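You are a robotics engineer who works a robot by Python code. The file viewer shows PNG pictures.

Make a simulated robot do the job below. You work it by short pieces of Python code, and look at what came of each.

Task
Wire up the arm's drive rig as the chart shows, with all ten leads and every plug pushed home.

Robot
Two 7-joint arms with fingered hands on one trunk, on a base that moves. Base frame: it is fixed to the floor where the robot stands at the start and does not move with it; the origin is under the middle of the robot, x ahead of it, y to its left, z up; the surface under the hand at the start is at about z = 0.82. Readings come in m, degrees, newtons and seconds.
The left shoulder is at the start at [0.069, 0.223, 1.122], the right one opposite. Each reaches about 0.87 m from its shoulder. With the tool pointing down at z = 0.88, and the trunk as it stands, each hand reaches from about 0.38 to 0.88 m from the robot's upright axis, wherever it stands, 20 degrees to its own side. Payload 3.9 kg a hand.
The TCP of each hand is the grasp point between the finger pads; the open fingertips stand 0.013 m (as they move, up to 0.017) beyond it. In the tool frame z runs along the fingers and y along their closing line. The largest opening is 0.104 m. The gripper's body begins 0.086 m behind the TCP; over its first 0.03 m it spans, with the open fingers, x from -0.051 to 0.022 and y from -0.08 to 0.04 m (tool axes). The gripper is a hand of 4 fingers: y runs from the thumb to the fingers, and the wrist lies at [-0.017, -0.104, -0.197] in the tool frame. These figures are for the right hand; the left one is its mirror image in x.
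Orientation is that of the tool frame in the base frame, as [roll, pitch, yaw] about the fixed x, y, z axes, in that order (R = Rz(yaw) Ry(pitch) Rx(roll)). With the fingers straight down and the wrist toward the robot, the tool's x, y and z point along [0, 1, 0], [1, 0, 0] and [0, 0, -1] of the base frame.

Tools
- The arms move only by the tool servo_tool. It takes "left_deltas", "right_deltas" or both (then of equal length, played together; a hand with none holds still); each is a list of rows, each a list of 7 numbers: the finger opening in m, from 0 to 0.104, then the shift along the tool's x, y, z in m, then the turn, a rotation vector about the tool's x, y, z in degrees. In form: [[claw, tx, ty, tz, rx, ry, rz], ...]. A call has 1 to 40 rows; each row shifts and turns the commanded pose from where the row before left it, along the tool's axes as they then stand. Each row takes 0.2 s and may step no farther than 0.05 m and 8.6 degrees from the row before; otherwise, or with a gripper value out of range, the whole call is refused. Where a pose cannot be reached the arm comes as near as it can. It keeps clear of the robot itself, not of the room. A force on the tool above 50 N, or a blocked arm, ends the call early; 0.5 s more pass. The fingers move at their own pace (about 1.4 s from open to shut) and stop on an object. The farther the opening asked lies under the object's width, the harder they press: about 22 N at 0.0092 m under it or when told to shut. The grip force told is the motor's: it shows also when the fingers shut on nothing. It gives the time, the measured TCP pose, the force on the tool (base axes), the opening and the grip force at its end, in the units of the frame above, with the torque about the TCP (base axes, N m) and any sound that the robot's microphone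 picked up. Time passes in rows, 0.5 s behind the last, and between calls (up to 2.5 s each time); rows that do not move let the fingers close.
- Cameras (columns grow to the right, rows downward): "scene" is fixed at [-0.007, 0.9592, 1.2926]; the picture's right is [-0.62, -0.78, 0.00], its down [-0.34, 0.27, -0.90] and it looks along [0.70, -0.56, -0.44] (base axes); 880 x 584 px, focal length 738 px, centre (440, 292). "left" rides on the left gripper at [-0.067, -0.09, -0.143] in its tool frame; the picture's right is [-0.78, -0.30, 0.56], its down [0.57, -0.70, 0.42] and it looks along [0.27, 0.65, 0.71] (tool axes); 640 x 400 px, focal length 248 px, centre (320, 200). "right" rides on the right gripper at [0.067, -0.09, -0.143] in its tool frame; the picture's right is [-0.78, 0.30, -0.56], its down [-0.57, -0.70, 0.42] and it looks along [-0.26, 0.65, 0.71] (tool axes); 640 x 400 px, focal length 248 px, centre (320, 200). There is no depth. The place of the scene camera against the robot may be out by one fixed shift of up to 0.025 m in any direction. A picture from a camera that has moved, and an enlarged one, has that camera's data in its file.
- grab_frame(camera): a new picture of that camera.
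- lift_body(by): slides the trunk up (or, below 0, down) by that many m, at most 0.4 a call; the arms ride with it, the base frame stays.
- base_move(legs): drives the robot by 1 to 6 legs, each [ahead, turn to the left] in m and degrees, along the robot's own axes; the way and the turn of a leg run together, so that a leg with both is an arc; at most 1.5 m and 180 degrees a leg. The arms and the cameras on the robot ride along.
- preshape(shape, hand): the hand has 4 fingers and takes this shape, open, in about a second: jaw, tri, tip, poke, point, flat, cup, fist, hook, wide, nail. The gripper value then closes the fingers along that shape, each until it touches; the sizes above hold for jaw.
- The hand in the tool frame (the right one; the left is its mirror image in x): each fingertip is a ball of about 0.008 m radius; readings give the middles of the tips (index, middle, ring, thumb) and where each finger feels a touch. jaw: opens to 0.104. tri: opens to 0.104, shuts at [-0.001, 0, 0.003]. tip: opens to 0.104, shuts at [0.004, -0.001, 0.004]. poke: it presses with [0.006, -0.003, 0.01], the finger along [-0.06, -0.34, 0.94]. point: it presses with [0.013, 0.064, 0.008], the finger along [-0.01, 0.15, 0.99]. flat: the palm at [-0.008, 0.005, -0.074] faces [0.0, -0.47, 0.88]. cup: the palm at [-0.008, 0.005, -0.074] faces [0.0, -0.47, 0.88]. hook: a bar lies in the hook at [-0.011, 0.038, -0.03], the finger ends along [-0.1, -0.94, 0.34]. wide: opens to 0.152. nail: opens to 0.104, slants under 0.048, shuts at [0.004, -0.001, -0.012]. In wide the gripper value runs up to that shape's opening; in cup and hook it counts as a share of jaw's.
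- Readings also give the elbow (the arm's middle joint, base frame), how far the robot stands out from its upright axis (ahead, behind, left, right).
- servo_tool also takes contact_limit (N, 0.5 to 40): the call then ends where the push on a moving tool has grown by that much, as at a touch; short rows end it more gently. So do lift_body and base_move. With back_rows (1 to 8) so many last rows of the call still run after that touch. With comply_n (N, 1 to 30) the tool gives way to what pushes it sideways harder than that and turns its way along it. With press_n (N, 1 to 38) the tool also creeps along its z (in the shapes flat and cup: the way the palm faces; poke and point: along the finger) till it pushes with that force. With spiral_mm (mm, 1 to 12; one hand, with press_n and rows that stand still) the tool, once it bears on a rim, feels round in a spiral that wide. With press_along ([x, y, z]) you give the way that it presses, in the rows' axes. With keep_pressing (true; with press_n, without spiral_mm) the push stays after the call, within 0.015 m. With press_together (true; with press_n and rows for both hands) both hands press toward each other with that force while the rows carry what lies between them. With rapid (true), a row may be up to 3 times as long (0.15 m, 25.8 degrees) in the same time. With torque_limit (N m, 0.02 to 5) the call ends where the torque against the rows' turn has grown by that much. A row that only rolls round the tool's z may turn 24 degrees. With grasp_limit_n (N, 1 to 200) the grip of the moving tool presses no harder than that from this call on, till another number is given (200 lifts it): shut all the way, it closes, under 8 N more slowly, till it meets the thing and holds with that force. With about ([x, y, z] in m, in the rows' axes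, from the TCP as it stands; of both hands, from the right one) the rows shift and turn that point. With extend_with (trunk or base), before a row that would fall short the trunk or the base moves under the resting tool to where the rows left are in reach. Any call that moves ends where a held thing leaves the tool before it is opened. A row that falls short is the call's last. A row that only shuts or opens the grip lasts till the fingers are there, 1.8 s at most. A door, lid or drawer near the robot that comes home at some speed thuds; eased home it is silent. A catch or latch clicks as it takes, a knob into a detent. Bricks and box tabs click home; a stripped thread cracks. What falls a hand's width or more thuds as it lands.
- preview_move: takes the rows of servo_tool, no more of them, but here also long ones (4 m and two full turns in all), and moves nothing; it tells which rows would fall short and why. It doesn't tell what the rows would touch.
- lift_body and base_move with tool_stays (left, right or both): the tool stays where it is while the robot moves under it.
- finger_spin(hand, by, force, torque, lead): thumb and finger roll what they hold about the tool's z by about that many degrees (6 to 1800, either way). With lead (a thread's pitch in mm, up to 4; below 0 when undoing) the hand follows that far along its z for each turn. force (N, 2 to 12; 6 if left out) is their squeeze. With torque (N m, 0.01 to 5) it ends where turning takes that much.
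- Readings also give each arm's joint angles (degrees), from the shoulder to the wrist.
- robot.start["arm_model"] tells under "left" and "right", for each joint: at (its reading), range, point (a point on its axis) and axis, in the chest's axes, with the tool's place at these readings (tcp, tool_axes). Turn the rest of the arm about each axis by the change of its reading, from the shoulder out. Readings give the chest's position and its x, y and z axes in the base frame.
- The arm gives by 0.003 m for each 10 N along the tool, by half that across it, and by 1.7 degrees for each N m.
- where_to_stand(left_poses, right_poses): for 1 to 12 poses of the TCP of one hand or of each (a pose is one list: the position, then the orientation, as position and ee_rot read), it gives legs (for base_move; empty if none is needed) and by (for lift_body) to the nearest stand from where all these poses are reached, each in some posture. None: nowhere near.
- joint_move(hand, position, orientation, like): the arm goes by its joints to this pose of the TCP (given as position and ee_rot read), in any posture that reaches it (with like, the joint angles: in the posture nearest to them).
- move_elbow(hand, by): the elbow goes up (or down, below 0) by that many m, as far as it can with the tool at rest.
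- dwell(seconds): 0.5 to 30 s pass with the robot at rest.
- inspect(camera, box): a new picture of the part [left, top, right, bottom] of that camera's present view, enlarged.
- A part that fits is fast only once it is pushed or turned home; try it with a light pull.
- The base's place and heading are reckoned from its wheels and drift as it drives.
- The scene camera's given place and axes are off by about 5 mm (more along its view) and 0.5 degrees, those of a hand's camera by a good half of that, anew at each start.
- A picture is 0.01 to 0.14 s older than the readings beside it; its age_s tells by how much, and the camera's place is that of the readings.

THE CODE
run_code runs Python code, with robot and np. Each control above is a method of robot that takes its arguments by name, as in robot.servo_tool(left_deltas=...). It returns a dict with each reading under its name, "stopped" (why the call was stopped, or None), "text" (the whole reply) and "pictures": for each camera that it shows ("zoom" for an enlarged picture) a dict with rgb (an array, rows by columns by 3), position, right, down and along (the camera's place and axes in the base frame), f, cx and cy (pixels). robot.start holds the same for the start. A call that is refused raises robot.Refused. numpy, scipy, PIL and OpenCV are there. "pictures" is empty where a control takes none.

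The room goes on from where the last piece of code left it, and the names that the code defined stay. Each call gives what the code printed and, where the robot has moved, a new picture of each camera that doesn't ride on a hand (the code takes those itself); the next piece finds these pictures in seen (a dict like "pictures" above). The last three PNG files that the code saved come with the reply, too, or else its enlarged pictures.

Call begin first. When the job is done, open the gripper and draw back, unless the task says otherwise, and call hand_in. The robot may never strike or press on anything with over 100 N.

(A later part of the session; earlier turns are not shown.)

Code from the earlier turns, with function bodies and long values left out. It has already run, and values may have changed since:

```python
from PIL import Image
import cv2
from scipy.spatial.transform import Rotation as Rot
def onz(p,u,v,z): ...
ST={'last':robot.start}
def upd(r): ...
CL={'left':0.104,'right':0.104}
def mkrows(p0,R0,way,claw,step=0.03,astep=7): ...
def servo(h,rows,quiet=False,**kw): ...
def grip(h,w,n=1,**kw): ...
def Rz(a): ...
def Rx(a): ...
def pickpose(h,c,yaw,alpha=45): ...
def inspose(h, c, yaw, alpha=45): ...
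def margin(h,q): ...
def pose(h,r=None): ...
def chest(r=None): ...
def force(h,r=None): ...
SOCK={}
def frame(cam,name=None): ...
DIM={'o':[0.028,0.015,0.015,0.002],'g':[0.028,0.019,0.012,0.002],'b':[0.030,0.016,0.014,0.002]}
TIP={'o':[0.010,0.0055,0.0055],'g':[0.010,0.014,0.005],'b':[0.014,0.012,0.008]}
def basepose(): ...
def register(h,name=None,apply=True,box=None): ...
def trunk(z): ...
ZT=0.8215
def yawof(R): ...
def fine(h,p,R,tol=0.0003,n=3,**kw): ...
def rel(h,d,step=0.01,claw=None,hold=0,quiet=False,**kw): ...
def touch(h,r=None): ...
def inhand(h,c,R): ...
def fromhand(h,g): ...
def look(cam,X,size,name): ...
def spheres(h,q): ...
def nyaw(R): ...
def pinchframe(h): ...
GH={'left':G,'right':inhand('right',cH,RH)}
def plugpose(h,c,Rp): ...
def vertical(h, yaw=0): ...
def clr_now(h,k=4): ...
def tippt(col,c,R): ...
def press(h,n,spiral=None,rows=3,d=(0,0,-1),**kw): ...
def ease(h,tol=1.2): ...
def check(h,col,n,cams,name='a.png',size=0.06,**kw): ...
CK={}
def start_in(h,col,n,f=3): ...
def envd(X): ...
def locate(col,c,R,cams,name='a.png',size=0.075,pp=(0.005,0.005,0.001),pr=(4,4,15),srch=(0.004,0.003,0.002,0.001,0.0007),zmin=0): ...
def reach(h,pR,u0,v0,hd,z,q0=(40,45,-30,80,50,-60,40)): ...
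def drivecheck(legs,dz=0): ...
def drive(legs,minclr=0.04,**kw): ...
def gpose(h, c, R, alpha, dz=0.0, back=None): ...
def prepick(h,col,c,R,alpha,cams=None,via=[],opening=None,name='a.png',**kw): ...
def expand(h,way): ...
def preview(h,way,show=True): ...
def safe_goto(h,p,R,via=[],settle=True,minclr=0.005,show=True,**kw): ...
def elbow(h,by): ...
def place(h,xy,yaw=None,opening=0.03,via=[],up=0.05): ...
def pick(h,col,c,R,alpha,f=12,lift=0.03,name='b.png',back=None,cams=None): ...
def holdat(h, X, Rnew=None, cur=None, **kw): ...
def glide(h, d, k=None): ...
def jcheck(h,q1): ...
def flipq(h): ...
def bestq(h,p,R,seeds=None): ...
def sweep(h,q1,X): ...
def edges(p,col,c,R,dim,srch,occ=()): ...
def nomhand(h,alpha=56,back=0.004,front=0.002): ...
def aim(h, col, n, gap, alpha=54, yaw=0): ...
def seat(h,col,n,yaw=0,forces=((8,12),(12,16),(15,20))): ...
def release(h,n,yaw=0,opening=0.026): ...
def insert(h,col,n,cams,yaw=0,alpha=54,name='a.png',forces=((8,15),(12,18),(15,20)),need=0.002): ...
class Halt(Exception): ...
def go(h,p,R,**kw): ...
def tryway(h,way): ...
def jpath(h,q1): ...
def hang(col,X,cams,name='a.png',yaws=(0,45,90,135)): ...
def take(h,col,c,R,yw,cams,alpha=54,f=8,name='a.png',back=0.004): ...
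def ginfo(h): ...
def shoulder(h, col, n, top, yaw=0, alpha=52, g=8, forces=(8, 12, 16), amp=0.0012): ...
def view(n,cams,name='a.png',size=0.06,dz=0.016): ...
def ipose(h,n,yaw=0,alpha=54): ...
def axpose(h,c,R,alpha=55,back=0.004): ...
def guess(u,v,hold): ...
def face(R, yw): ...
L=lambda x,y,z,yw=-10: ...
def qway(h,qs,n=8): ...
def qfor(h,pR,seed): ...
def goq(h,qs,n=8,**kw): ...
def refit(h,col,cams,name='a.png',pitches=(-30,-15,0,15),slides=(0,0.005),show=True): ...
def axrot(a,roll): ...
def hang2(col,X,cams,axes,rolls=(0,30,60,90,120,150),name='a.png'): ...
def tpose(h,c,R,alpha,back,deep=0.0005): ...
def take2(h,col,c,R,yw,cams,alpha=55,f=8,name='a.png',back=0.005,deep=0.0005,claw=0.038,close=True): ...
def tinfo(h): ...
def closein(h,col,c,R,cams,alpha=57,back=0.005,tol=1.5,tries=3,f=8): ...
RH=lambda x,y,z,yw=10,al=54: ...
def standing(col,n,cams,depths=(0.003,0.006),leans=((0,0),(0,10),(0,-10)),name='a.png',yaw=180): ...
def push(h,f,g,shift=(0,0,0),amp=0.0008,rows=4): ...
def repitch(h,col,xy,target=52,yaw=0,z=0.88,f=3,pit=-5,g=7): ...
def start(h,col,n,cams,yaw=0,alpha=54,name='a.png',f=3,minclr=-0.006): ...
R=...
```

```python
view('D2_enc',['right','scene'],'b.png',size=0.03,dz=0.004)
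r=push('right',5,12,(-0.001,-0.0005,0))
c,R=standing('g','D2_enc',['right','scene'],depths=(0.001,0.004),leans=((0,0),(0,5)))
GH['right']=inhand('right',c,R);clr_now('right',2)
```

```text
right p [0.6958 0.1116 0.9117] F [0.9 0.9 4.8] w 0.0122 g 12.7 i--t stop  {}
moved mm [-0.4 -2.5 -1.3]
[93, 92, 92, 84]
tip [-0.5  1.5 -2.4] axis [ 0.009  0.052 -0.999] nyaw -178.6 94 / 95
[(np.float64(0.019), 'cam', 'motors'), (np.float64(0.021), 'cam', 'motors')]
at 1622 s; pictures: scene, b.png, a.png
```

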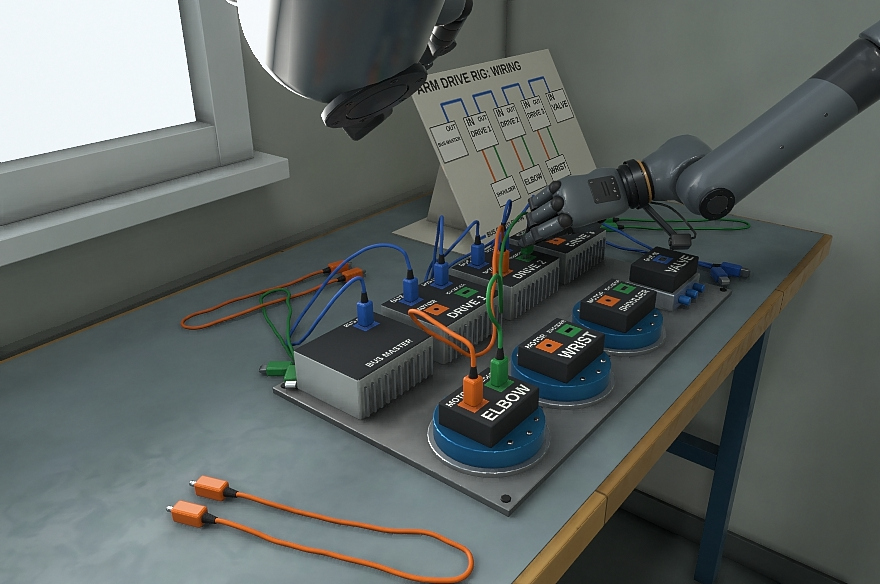

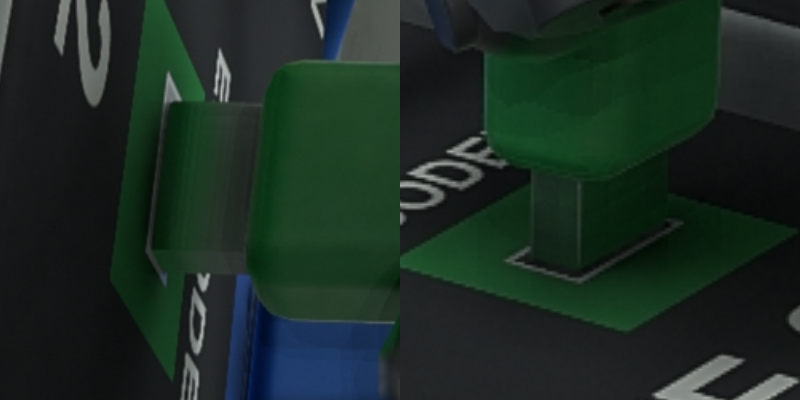

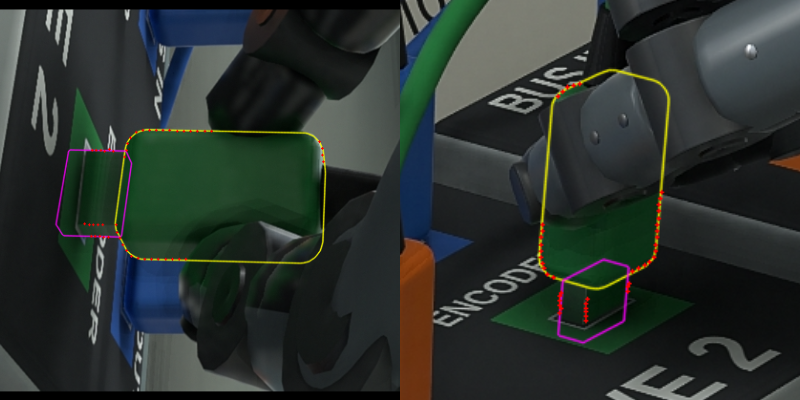

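```python
def home(h,col,n,cams,stages=((9,14),(13,17)),yaw=0):
    for f,g in stages:
        c,R=fromhand(h,GH[h]);lean=R[:,0]*[1,1,0]*0.028;s=1 if h=='right' else -1
        sh=np.clip(lean-s*0.001*(Rz(yaw)@[0,1,0]),-0.003,0.003)
        r=push(h,f,g,sh)
        full=TIP[col][0]
        c,R=standing(col,n,cams,depths=(full*0.5,full*0.95),leans=((0,0),(0,s*-6)),yaw=180+yaw);GH[h]=inhand(h,c,R);clr_now(h,2)
        if 'heard' in r or r['stopped']: break
    return r.get('heard')
print(home('right','g','D2_enc',['right','scene']))
```

```text
right p [0.6947 0.113  0.9083] F [0.4 0.5 8.8] w 0.0131 g 13.4 i--t stop  {}
moved mm [-1.1  1.4 -3.4]
[43, 37, 38, 41]
tip [-1.1  1.1 -6. ] axis [-0.024  0.036 -0.999] nyaw -176.6 50 / 57
[(np.float64(0.015), 'cam', 'motors'), (np.float64(0.017), 'cam', 'motors')]
right p [0.6958 0.1145 0.9025] F [-0.1  0.6 12.2] w 0.0133 g 17.1 i--t stop  {'heard': 'snap'}
moved mm [ 1.1  1.5 -5.8]
[17, 12, 33, 16]
tip [ -0.7   1.4 -10.6] axis [ 0.004  0.001 -1.   ] nyaw -178.9 38 / 43
[(np.float64(0.008), 'cam', 'motors'), (np.float64(0.01), 'cam', 'motors')]
snap
at 1629 s; pictures: scene, a.png
```

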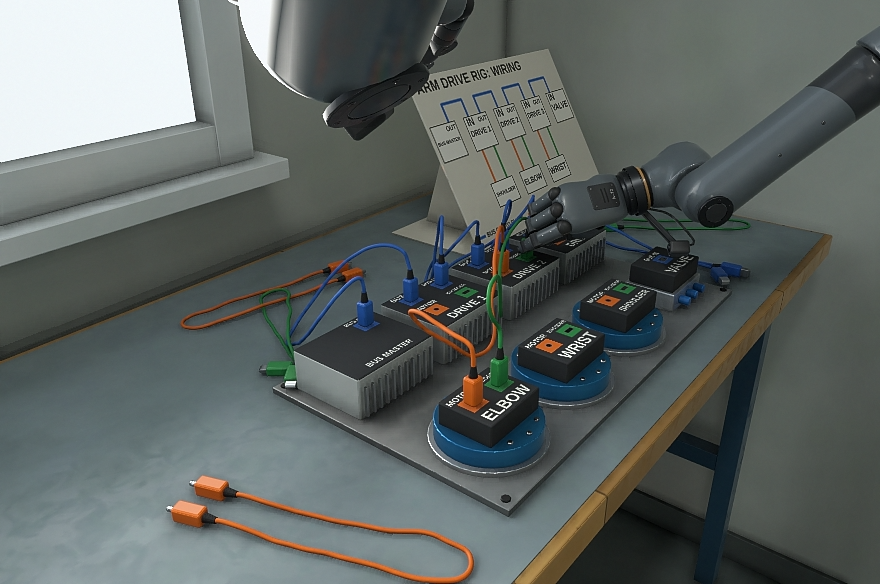

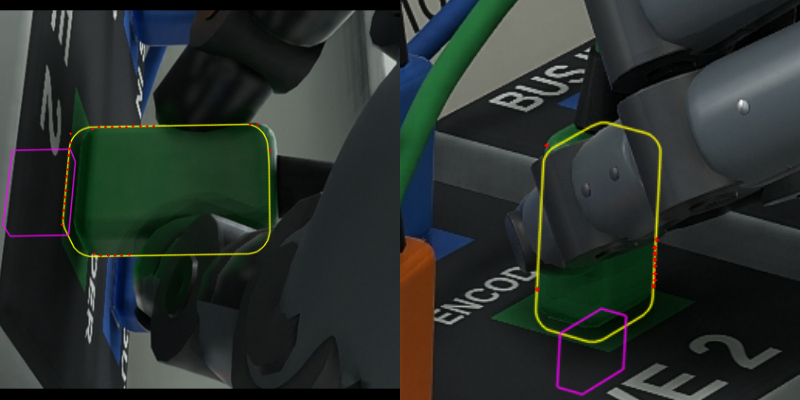

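```python
release('right','D2_enc',opening=0.027)
try:
    go('right',*RH(.58,.10,1.15,10,50),step=0.02)
    q=qfor('left',pickpose('left',[0.66,0.60,1.08],-70,80),(40,65,-50,110,40,-60,70));print(q.round())
    goq('left',[q],step=0.025,claw=0.03)
    drive([[0.08,0]]);trunk(1.26)
    register('right')
except Halt as e: print(e)
pl=frame('left','b.png')
look('left',[0.85,0.46,0.83],260,'a.png');look('scene',[0.85,0.44,0.83],220,'c.png')
```

```text
eased F [2.7 1.6 0.1] [0.6965 0.1133 0.9059]
right p [0.6357 0.1124 0.9807] F [0.2 0.  0.4] w 0.026 g 0.0  stop  {}
right err 2.6 0.3 q [ 37 112 -69 129  33  21  -6] F [ 0.1 -0.2  0. ] w 0.026 clr 0.134 cam motors now 0.276 elbow
[ 42.  65. -52. 117.  37. -82. 100.]
left err 0.8 0.2 q [ 57  74 -70 119  43 -74 108] F [0.1 0.3 0.1] w 0.0274 clr 0.25 thumb plugs now 0.25 thumb
base [ 0.1387  0.3759 -0.4797] None clr (np.float64(0.232), 'left elbow', 'pole') []
chest [0.1357 0.3738 1.2608] None
register right 3 shift mm [ 2.1  2.  -0.1] yaw -0.08 max res 0.17
at 1649 s; pictures: scene, b.png, a.png, c.png
```

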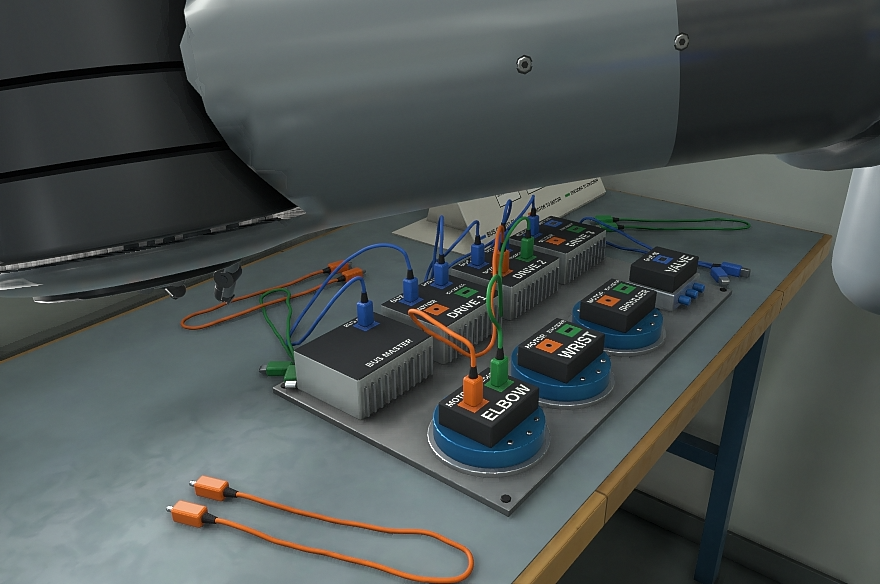

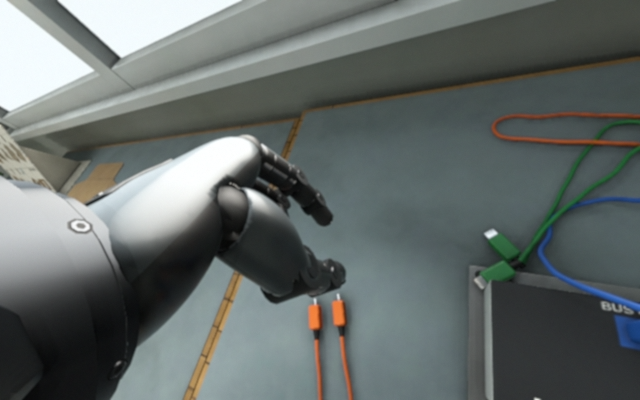

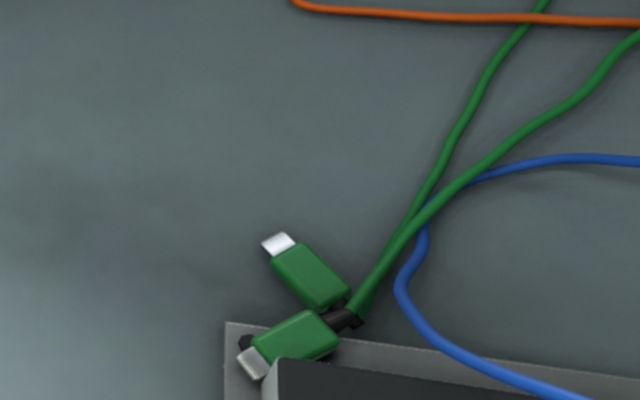

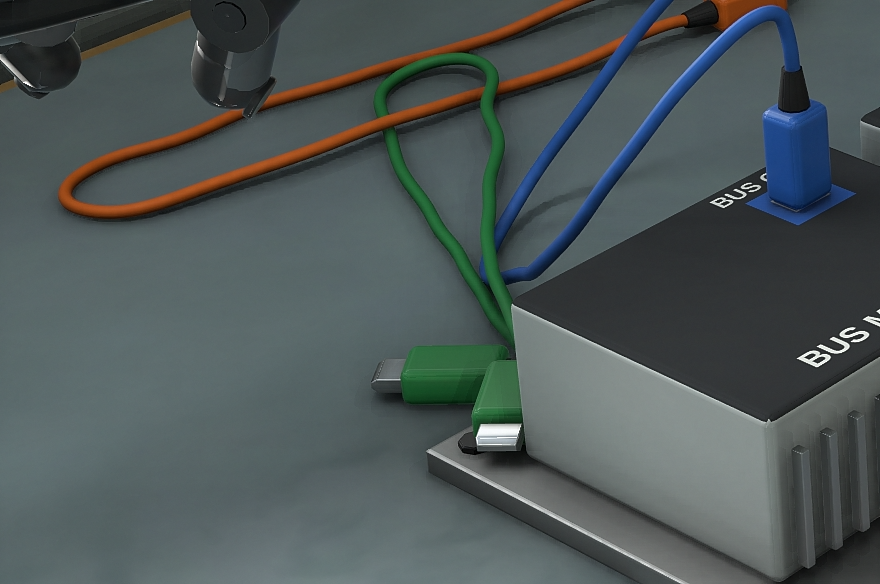

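```python
A=onz(pl,503,246,ZT+0.0064);A2=onz(pl,490,234,ZT+0.0064);ya=np.degrees(np.arctan2(*(A2-A)[1::-1]));print(A,ya)
cA,RA,iA=locate('g',A,ya,['left','scene'],'a.png')
b=basepose()
def envclr(h,q,base,z):
    old=ST['last'];c,C=chest();Cn=Rz(base[2]);cn=np.array([base[0],base[1],z]);out=[]
    for n,X,r in spheres(h,q):
        Xn=Cn@(C.T@(X-c))+cn;e=envd(Xn);k=min(e,key=e.get);out.append((round(float(e[k]-r),3),n,k))
    return sorted(out)[0]
for h,al,hds in (('left',80,(0,15,30)),('left',-85,(0,)),('right',75,(0,15,30))):
    for hd in hds:
        for z in (1.2,1.3):
            best=None
            for q0 in ((40,45,-30,80,50,-60,40),(40,10,-30,70,-20,-90,130),(60,70,-80,70,90,-30,20),(40,20,-30,70,-30,-70,60)):
                q,e=reach(h,gpose(h,cA,Rz(yawof(RA)),al),b[0],b[1],hd,z,q0)
                if e<2 and (best is None or margin(h,np.array(q))>margin(h,np.array(best))): best=q
            print(h,al,hd,z,best,best and margin(h,np.array(best)),best and envclr(h,best,(b[0],b[1],hd),z))
```

```text
[0.8119 0.4659 0.8279] 42.19720677757362
plug [0.8104 0.4653 0.8278] yaw 39.6 pitch/roll [-0.5  1.5] 168 / 181 sd [0.3 0.1 0.6 0.7 0.8 0.4]
left 80 0 1.2 None None None
left 80 0 1.3 None None None
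left 80 15 1.2 None None None
left 80 15 1.3 None None None
left 80 30 1.2 None None None
left 80 30 1.3 None None None
left -85 0 1.2 [51, 40, -58, 80, 60, -48, 15] 63.0 (0.009, 'thumb', 'drives')
left -85 0 1.3 [58, 35, -82, 65, 71, -27, 16] 58.0 (0.007, 'thumb', 'drives')
right 75 0 1.2 [72, -9, -78, 35, 40, -84, 137] 14.0 (-0.004, 'thumb', 'drives')
right 75 0 1.3 None None None
right 75 15 1.2 [43, -2, -29, 57, -15, -98, 122] 17.0 (0.002, 'palm', 'drives')
right 75 15 1.3 [51, 6, -64, 45, 19, -84, 141] 29.0 (-0.005, 'thumb', 'drives')
right 75 30 1.2 [28, -4, -4, 74, -36, -99, 109] 16.0 (-0.009, 'fore', 'plugs')
right 75 30 1.3 [27, 4, -17, 61, -23, -89, 124] 26.0 (0.002, 'thumb', 'drives')
at 1649 s; pictures: a.png
```

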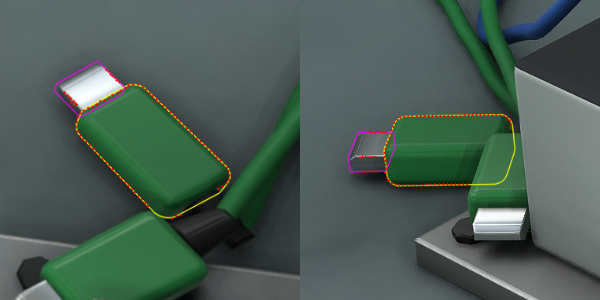

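```python
R0_=Rz(yawof(RA))
print(tryway('left',[gpose('left',cA,R0_,-78,0.12,-0.003),gpose('left',cA,R0_,-78,0.0,-0.003)]))
try:
    go('left',*gpose('left',cA+[0.0,0.04,0],R0_,-78,0.13,-0.003),step=0.02,claw=0.026)
    go('left',*gpose('left',cA,R0_,-78,0.04,-0.003),step=0.012)
    c,R,info=locate('g',cA,RA,['left'],'a.png',pp=(0.004,0.004,0.0004),pr=(2,2,8))
except Halt as e: print(e)
frame('left','b.png');clr_now('left')
```

```text
every row is in reach (np.float64(0.017), 'thumb', 'drives') [ 61.  38. -78.  64.  89. -34.   3.]
True
left err 1.6 0.2 q [ 66  54 -71  81  92 -45   7] F [-0.  -0.2 -0.1] w 0.0247 clr 0.126 thumb drives now 0.127 thumb
left err 2.0 0.2 q [ 62  43 -75  72  86 -38   8] F [ 0.1 -0.3  0. ] w 0.0247 clr 0.035 thumb drives now 0.034 thumb
plug [0.811  0.4663 0.8277] yaw 39.8 pitch/roll [-0.7  1.4] 43 / 50 sd [0.2 0.2 0.4 1.9 1.9 1. ]
[(np.float64(0.034), 'thumb', 'drives'), (np.float64(0.067), 'palm', 'drives'), (np.float64(0.096), 'flange', 'drives'), (np.float64(0.099), 'mcp', 'drives')]
at 1655 s; pictures: scene, a.png, b.png
```

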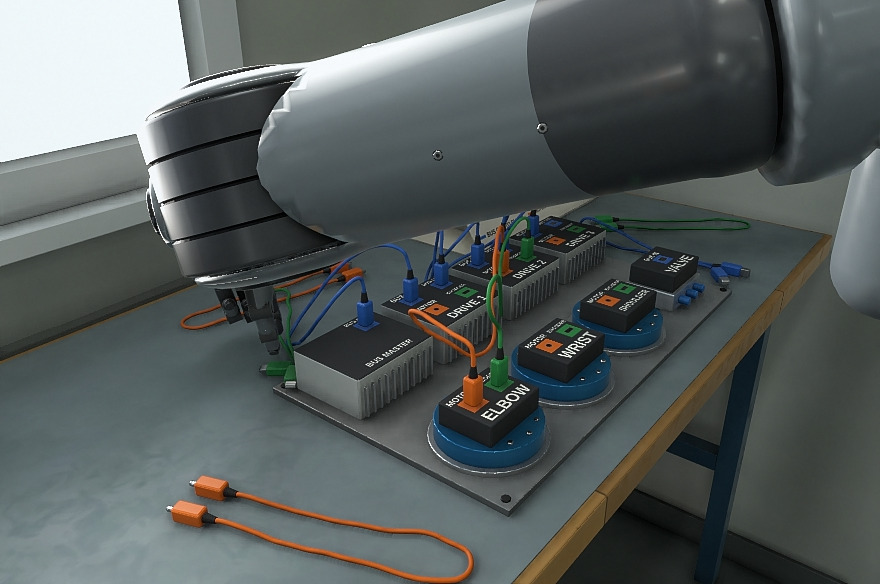

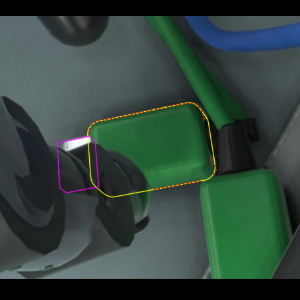

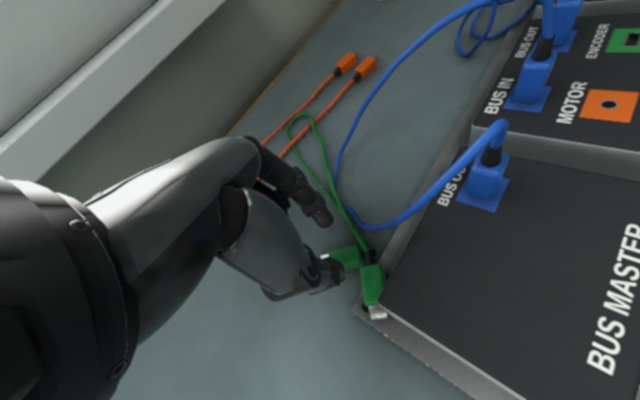

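```python
out=pick('left','g',c,Rz(yawof(R)),-78,f=10,back=-0.002)
ginfo('left');tinfo('left');frame('left','a.png')
```

```text
down True tips z 0.0071 0.0085 off [-0.6 -1.2  1.6] []
left p [0.8167 0.4703 0.8316] F [ 0.3 -0.6  2.6] w 0.0135 g 9.8 i--t stop  {}
left p [0.816  0.4699 0.8611] F [ 0.   0.1 -0.4] w 0.0139 g 4.7 i--t stop  {}
left p [0.816  0.4701 0.861 ] F [ 0.1 -0.  -0.5] w 0.0142 g 7.5 i--t stop  {}
tip [0.8125 0.4649 0.8552] axis [ 0.832  0.555 -0.006] nyaw 31.2 47 / 48 sd [0.6 0.2 1.1 3.1 2.7 1.3] shift [] align []
left alpha 101.0 side tilt 6.3 normal vs closing 0.5 pinch in plug [1.3 1.9 3.5]
contacts in plug [array([ 3.5, -9.3,  2.9]), array([1.1, 8.9, 3.2])]
at 1666 s; pictures: scene, b.png, a.png
```

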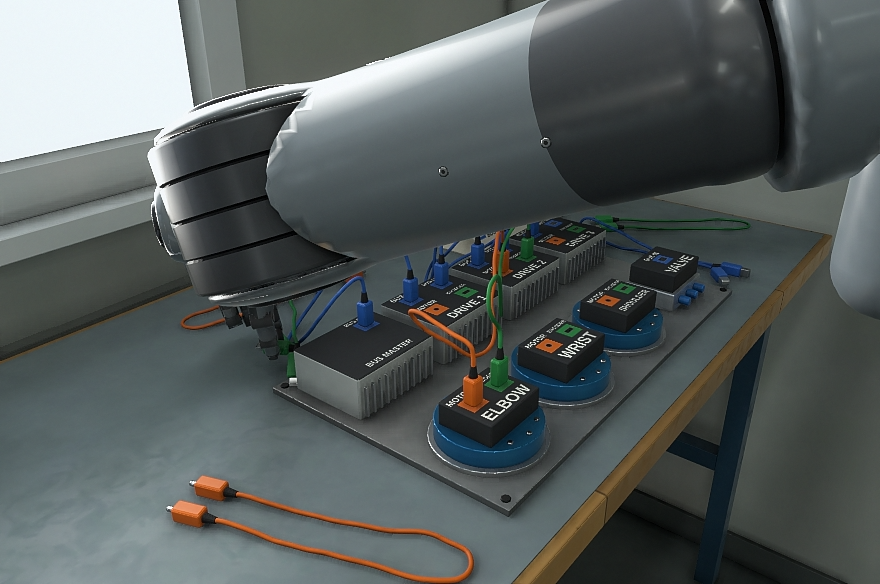

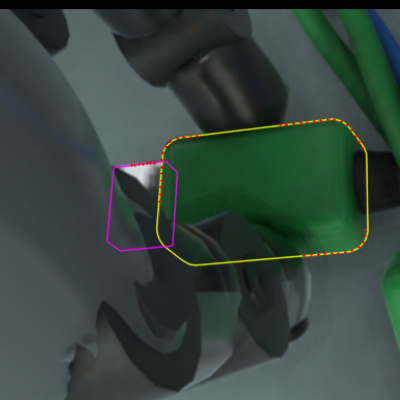

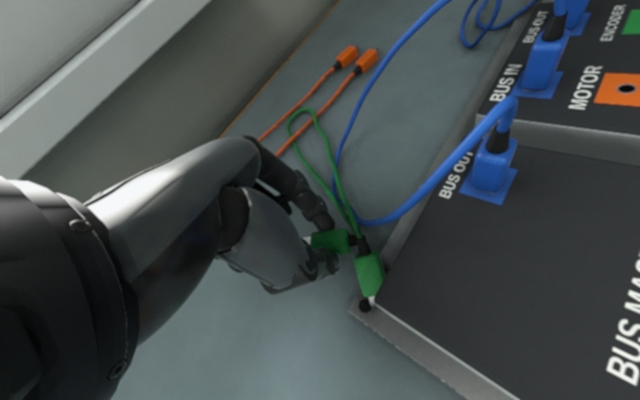

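```python
try:
    go('left',*pickpose('left',[0.84,0.60,0.875],-110,82),step=0.006)
    frame('left','a.png')
    go('left',*pickpose('left',[0.80,0.72,0.875],-85,85),step=0.006)
except Halt as e: print(e)
frame('left','b.png');print(touch('left'))
```

```text
left err 0.7 0.3 q [ 56  54 -75  78  58 -36  49] F [ 0.1 -0.3 -0. ] w 0.0147 clr 0.043 thumb drives now 0.094 thumb
left err 1.2 0.5 q [ 46  66 -70  88  41 -46  78] F [ 0.3  0.  -0.2] w 0.0147 clr 0.094 thumb table now 0.096 thumb
[[-0.0054, 0.0098, 0.004], None, None, [-0.0026, -0.0083, 0.0031]]
at 1677 s; pictures: scene, a.png, b.png
```

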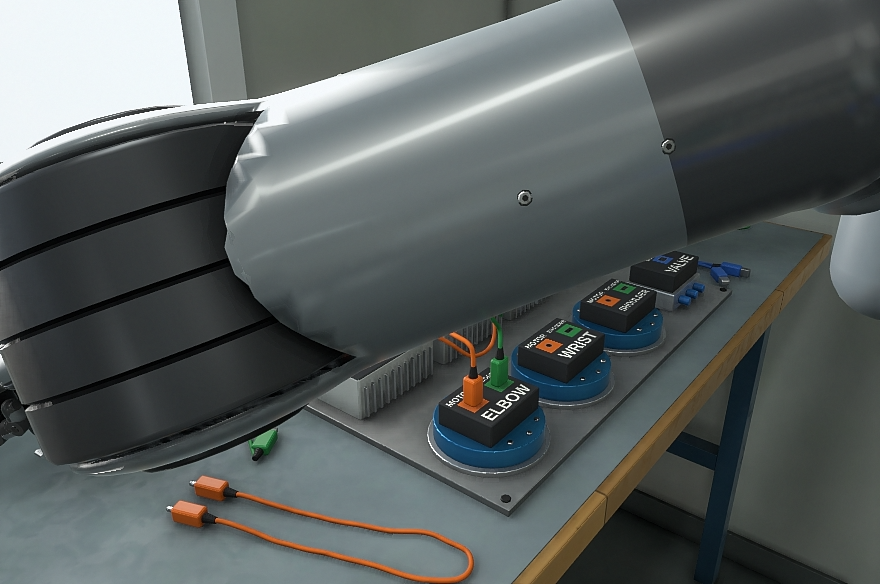

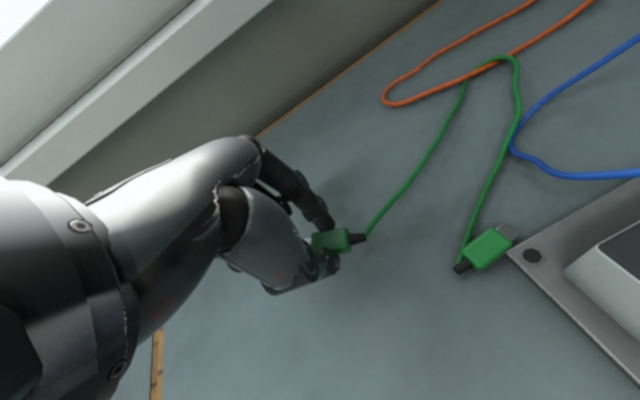

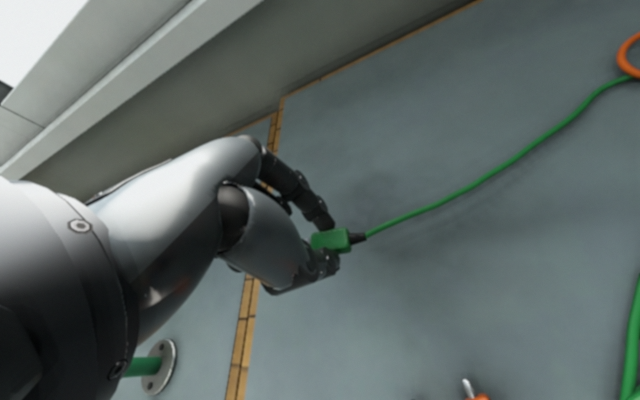

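```python
try: go('right',*RH(.72,.36,1.16,20,25),step=0.025)
except Halt as e: print(e)
frame('right','a.png');look('right',[0.87,0.52,0.83],260,'b.png')
```

```text
right err 1.7 0.3 q [ 96  65 -93  94 -40  37 103] F [-0.2  0.  -0.4] w 0.026 clr 0.185 thumb plugs now 0.266 thumb
at 1680 s; pictures: scene, a.png, b.png
```

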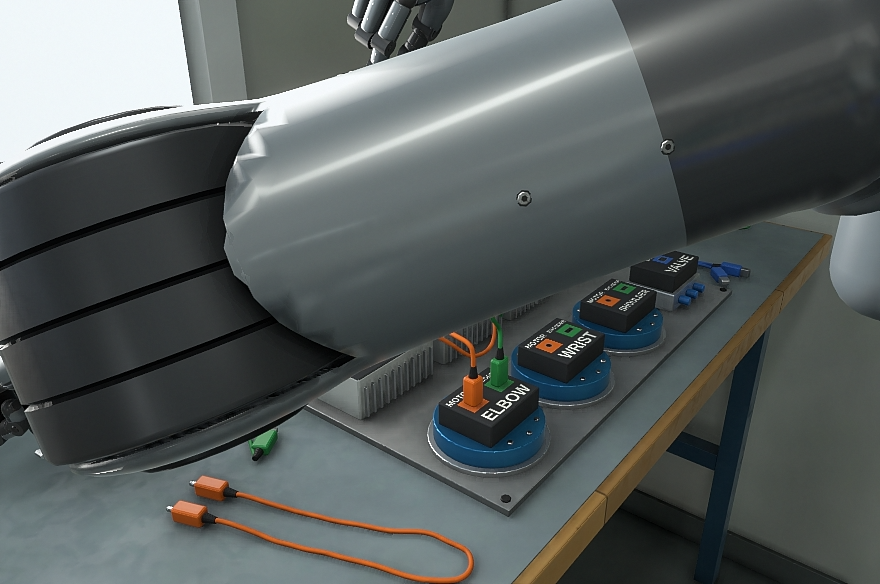

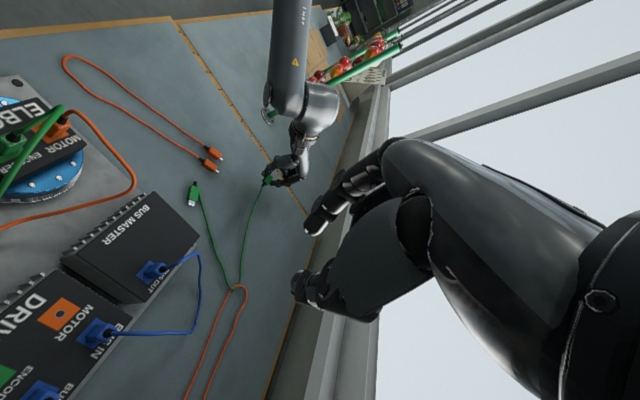

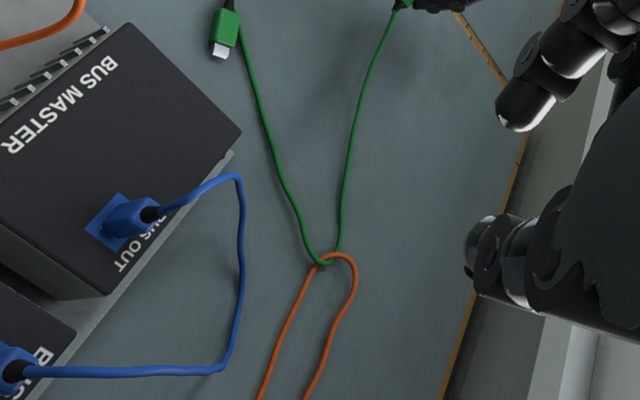

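```python
try:
    go('right',*RH(.68,.30,1.16,20,25),step=0.025)
    go('left',*pickpose('left',[0.82,0.70,0.98],-85,85),step=0.008)
    q=qfor('left',L(.82,.68,1.10,-25),(70,85,-85,90,10,25,40));print(q.round())
    print(np.array([w[0] for w in qway('left',[q])]).round(2))
    goq('left',[q],step=0.008)
    look('right',[0.87,0.52,0.87],360,'a.png')
    rel('left',[0,0,0.09],step=0.006,quiet=True)
    look('right',[0.87,0.52,0.87],360,'b.png')
except Halt as e: print(e)
print(touch('left'),force('left'))
```

```text
right err 2.0 0.4 q [ 93  79 -92 104 -41  39 101] F [-0.1  0.2  0.3] w 0.026 clr 0.27 thumb plugs now 0.274 thumb
left err 0.8 0.4 q [ 56  71 -68  94  51 -56  73] F [ 0.  -0.1 -0.3] w 0.0143 clr 0.13 thumb table now 0.199 fore
[ 60.  79. -79.  70.   0.  57.  23.]
[[0.86 0.71 1.01]
 [0.88 0.71 1.04]
 [0.9  0.71 1.07]
 [0.9  0.7  1.09]
 [0.9  0.69 1.1 ]
 [0.88 0.69 1.11]
 [0.85 0.68 1.11]
 [0.82 0.68 1.11]]
left err 2.4 0.4 q [ 65  80 -86  72   6  56  19] F [-0.   0.2 -0.6] w 0.0143 clr 0.054 fore pole now 0.068 wrist
[[-0.0059, 0.0088, 0.0045], None, None, [-0.0009, -0.0082, 0.0029]] [-0.4596  1.0434 -0.1   ]
at 1697 s; pictures: scene, a.png, b.png
```

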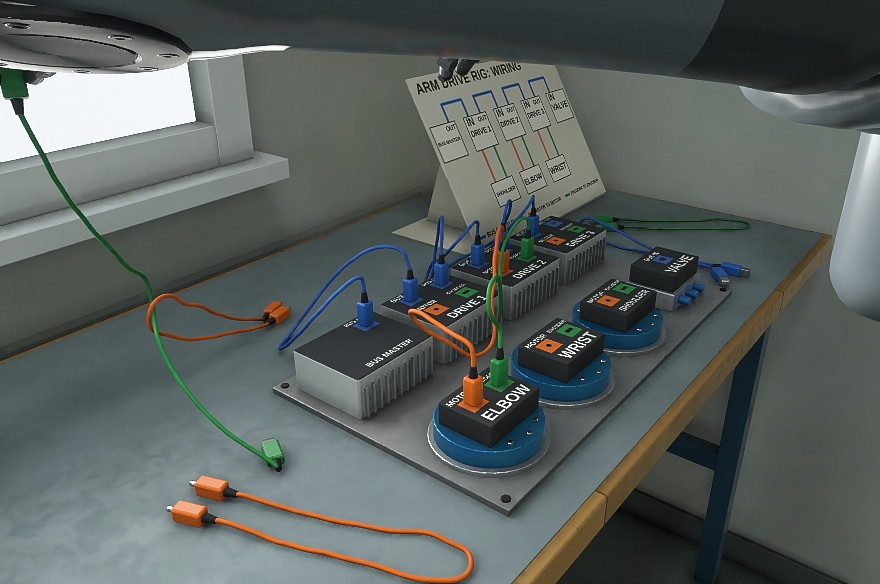

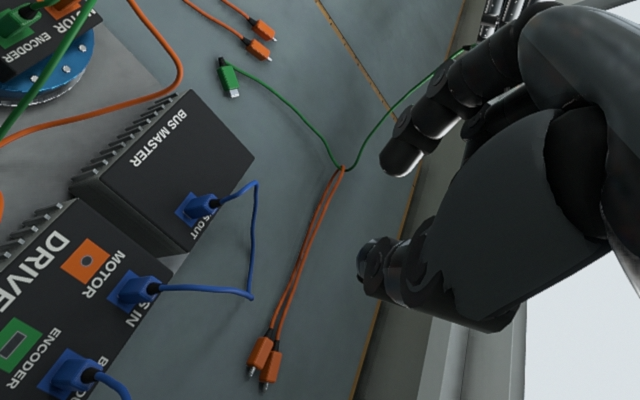

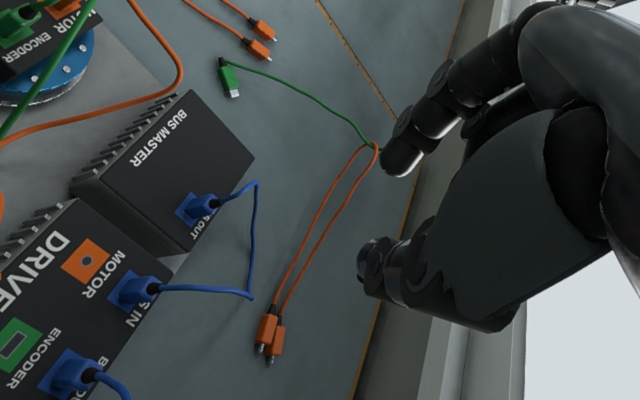

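```python
try:
    go('right',*RH(.62,.20,1.16,20,35),step=0.025)
    rel('left',[-0.02,-0.02,0.07],step=0.005,quiet=True)
    look('scene',[0.80,0.6,0.9],440,'a.png')
    rel('left',[0,-0.01,0.06],step=0.005,quiet=True)
    look('scene',[0.80,0.6,0.9],440,'b.png')
except Halt as e: print(e)
print(pose('left')[0],ST['last']['left_joint angles'])
```

```text
right err 2.3 0.4 q [ 79 107 -86 124 -27  35  72] F [-0.2  0.6  0.2] w 0.026 clr 0.245 elbow wallR now 0.275 elbow
[0.8012 0.65   1.3255] [87.9, 87.3, -84.5, 73.3, -7.4, 61.1, 48.1]
at 1706 s; pictures: scene, a.png, b.png
```

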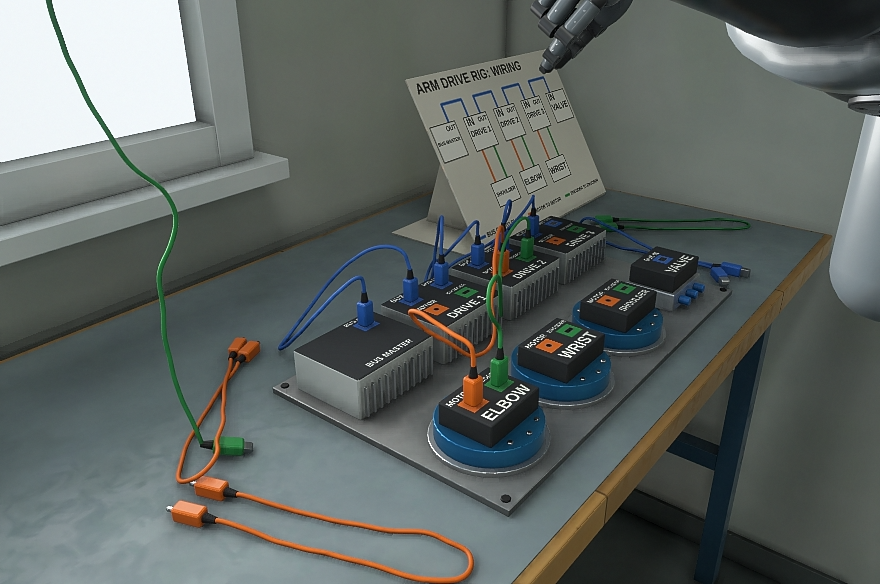

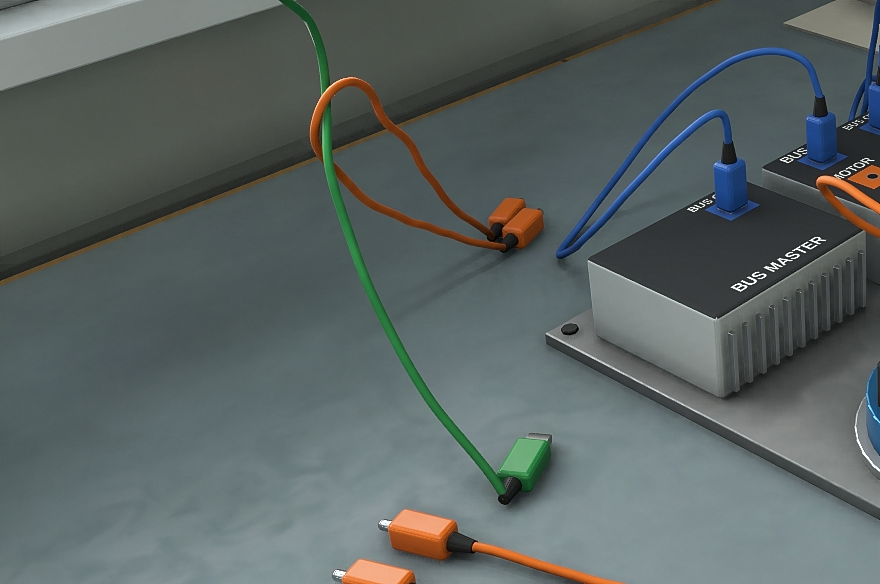

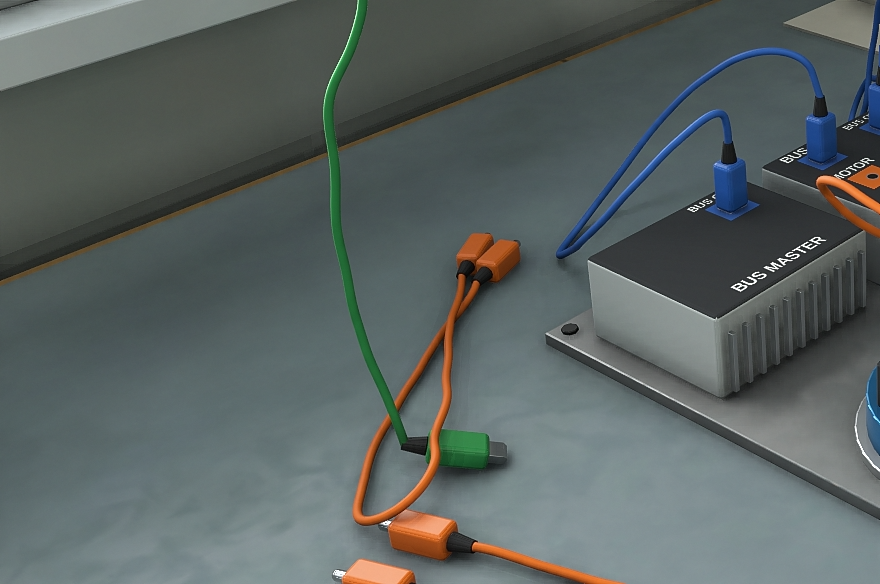

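```python
rel('left',[0.0,0.0,0.07],step=0.004,quiet=True)
look('scene',[0.80,0.6,0.9],440,'a.png')
trunk(1.36)
print(pose('left')[0])
```

```text
chest [0.1347 0.372  1.3621] None
[0.7999 0.6518 1.4977]
at 1713 s; pictures: scene, a.png
```

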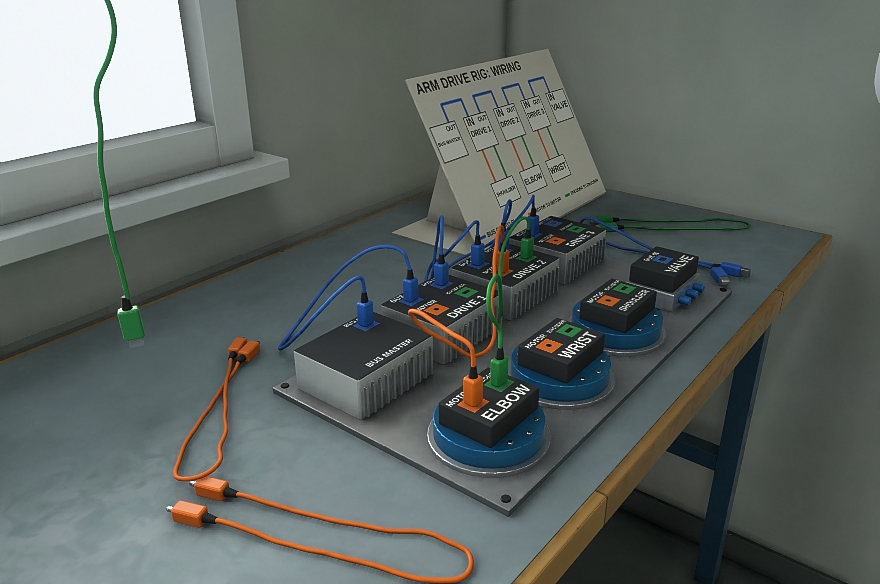

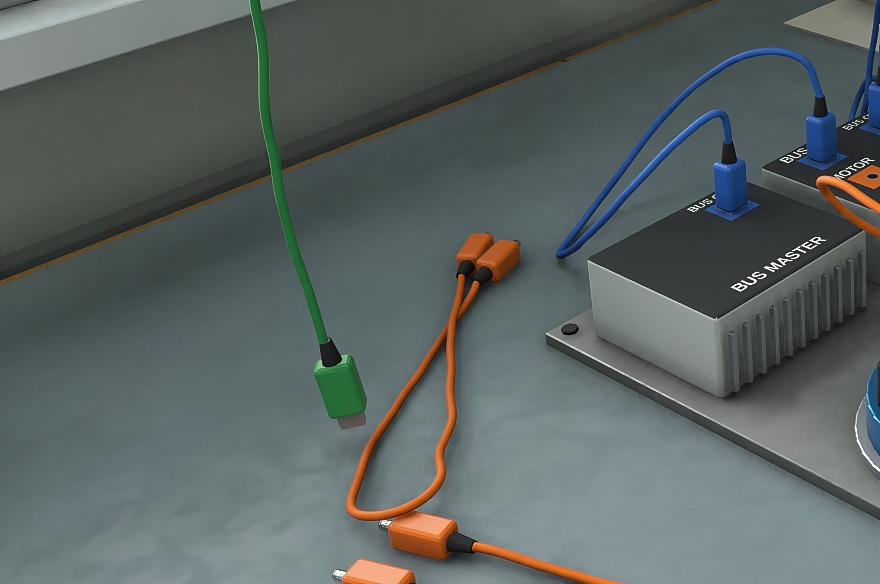

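```python
trunk(1.45)
drive([[-0.08,0]])
glide('left',[-0.02,-0.30,0.01])
print(pose('left')[0],ST['last']['left_joint angles'])
try:
    q=qfor('right',RH(.60,.31,1.13,15),(20,53,-53,118,24,-14,-32));print(q.round());goq('right',[q],step=0.025,claw=0.04)
except Halt as e: print(e)
register('right')
upd(robot.dwell(seconds=22.0))
frame('right','b.png')
res=hang('g',[0.67,0.35,1.07],['right','scene'])
```

```text
chest [0.1349 0.3713 1.449 ] None
base [ 0.0544  0.378  -0.5028] None clr (np.float64(0.275), 'right elbow', 'wallR') []
[0.6973 0.3488 1.5974] [109.8, 64.4, -87.9, 81.9, -25.0, 34.4, 82.6]
[ 18.  57. -53. 119.  23. -11. -30.]
right err 1.8 0.1 q [ 23  60 -60 112 -10  -3   7] F [-0.5  0.2 -0.1] w 0.0382 clr 0.23 rmcp other mcp now 0.251 thumb
too few ['D1_mot']
tri [0.6867 0.3624 1.07  ] [0.0012 0.0012]
[(5, 88, 117, 57), (78, 88, 121, 51), (126, 154, 165, 137), (126, 152, 163, 135)]
hang [0.687  0.3621 1.071 ] [-0.    0.03 -1.  ] nyaw 126
at 1753 s; pictures: scene, b.png, a.png
```

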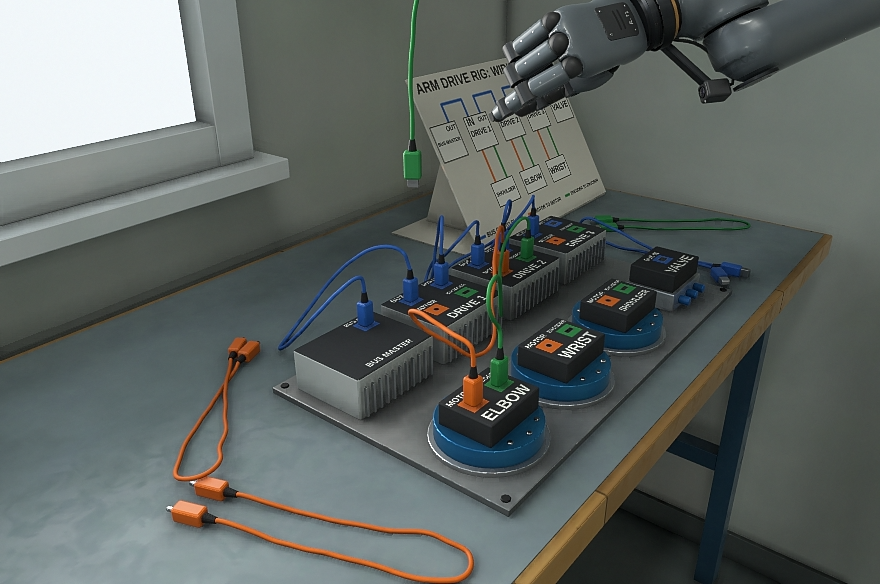

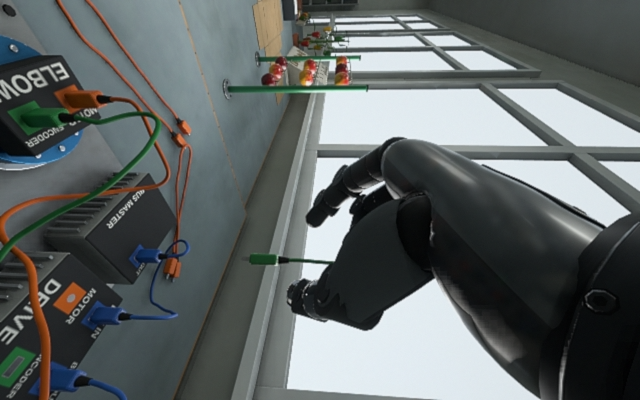

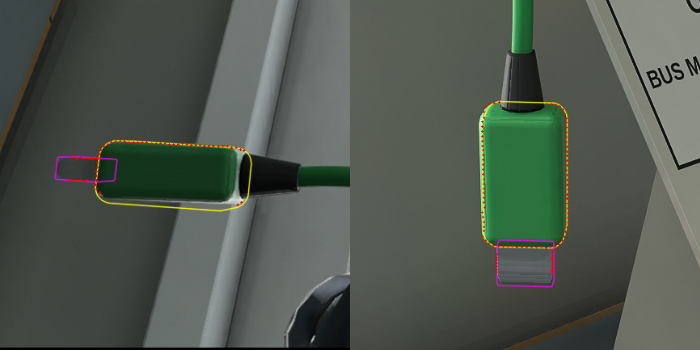

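```python
try: go('right',*RH(.56,.12,1.13,10,42),step=0.025)
except Halt as e: print(e)
register('right')
b=basepose()
for v in (0.36,0.25,0.15):
    for u in (0.68,0.60):
        p,Rt=inspose('right',[u,v,1.08],-52,55);print(u,v,end=' ');tryway('right',[inspose('right',[u-0.07,v,1.1],-10,55),(p,Rt)])
tryway('left',[(pose('left')[0]+[-0.06,-0.15,0.0],pose('left')[1])])
```

```text
right err 3.0 0.3 q [  8  89 -48 115   0  16  13] F [-0.2  0.2  0.1] w 0.0382 clr 0.23 elbow wallR now 0.26 elbow
register right 4 shift mm [-0.3  1.   0.5] yaw 0.02 max res 0.05
0.68 0.36 every row is in reach (np.float64(0.149), 'fore', 'plugs') [ 19.  -5. -42.  68. -63. -60.  29.]
0.6 0.36 every row is in reach (np.float64(0.166), 'thumb', 'plugs') [  1.  -8. -43.  82. -75. -58.  25.]
0.68 0.25 every row is in reach (np.float64(0.158), 'fore', 'plugs') [  7.  -1. -29.  83. -63. -47.  18.]
0.6 0.25 every row is in reach (np.float64(0.192), 'fore', 'plugs') [-14. -11. -27.  95. -77. -38.  13.]
0.68 0.15 every row is in reach (np.float64(0.178), 'thumb', 'plugs') [  0.  -3. -15.  90. -57. -34.   4.]
0.6 0.15 every row is in reach (np.float64(0.203), 'cam', 'motors') [-18. -16. -13. 103. -62. -24.  -9.]
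every row is in reach (np.float64(0.378), 'mcp', 'other wrist') [124.  49. -97.  83. -30.  21. 102.]
at 1756 s; pictures: scene, 2305_zoom.png, 2306_zoom.png
```

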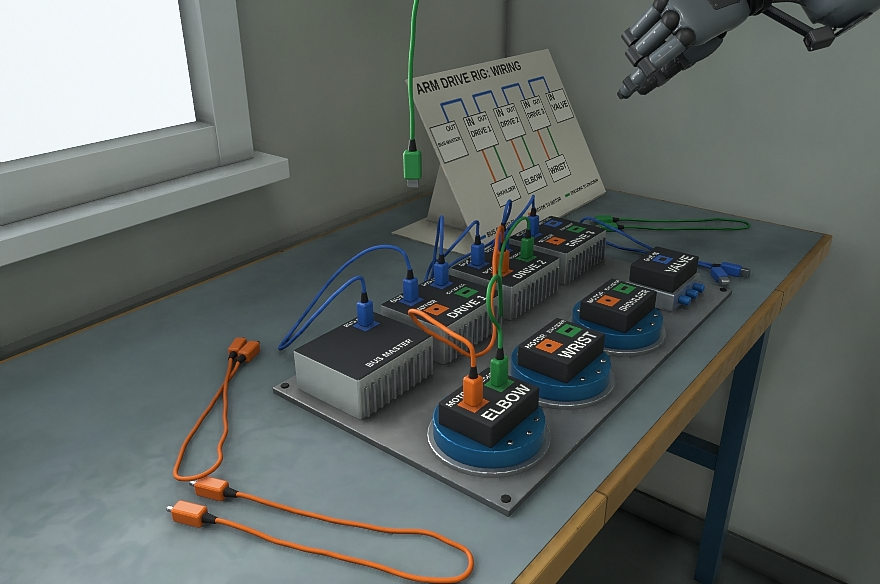

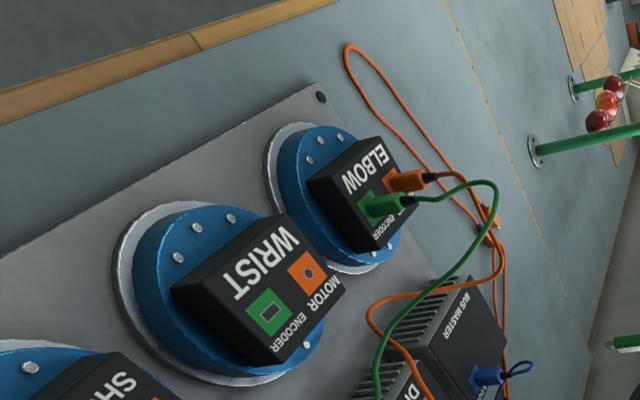

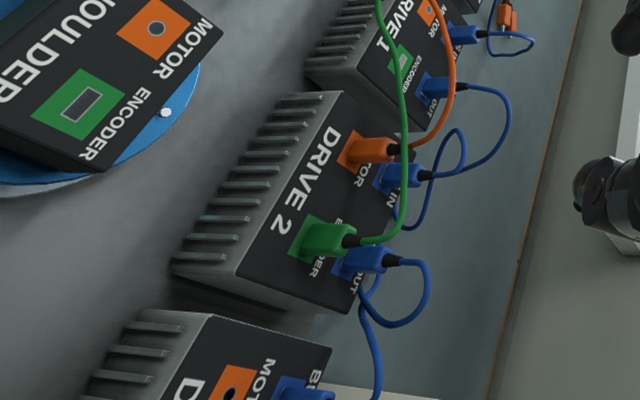

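```python
def approach(h,col,c,R,yw,alpha=57,back=0.005,claw=0.038,via=[],dist=0.04):
    d=Rz(yw)@[1,0,0]
    if col=='o': R=face(R,yw)
    elif R[:,2]@d>0: R=R@Rx(180)
    p,Rt=tpose(h,c,R,alpha,back);fw=-R[:,2]
    go(h,p-fw*dist,Rt,via=via,step=0.015,claw=claw,show=False)
    go(h,p-fw*0.002,Rt,step=0.006)
    return c,R
try:
    c,R=approach('right','g',*res,-54,via=[RH(.60,.35,1.11,-15)])
    c,R,info=locate('g',c,R,['right','scene'],'c.png',pp=(0.003,0.003,0.003),pr=(8,5,5))
except Halt as e: print(e)
```

```text
right err 2.0 0.3 q [ 30   3 -56  66 -49 -70  39] F [-0.  -0.2 -0.2] w 0.0376 clr 0.14 fore plugs now 0.149 cam
plug [0.6869 0.362  1.072 ] yaw 134.4 pitch/roll [-87.2   0.4] 153 / 203 sd [0.6 0.4 0.1 1.  1.1 1.6]
at 1764 s; pictures: scene, c.png
```

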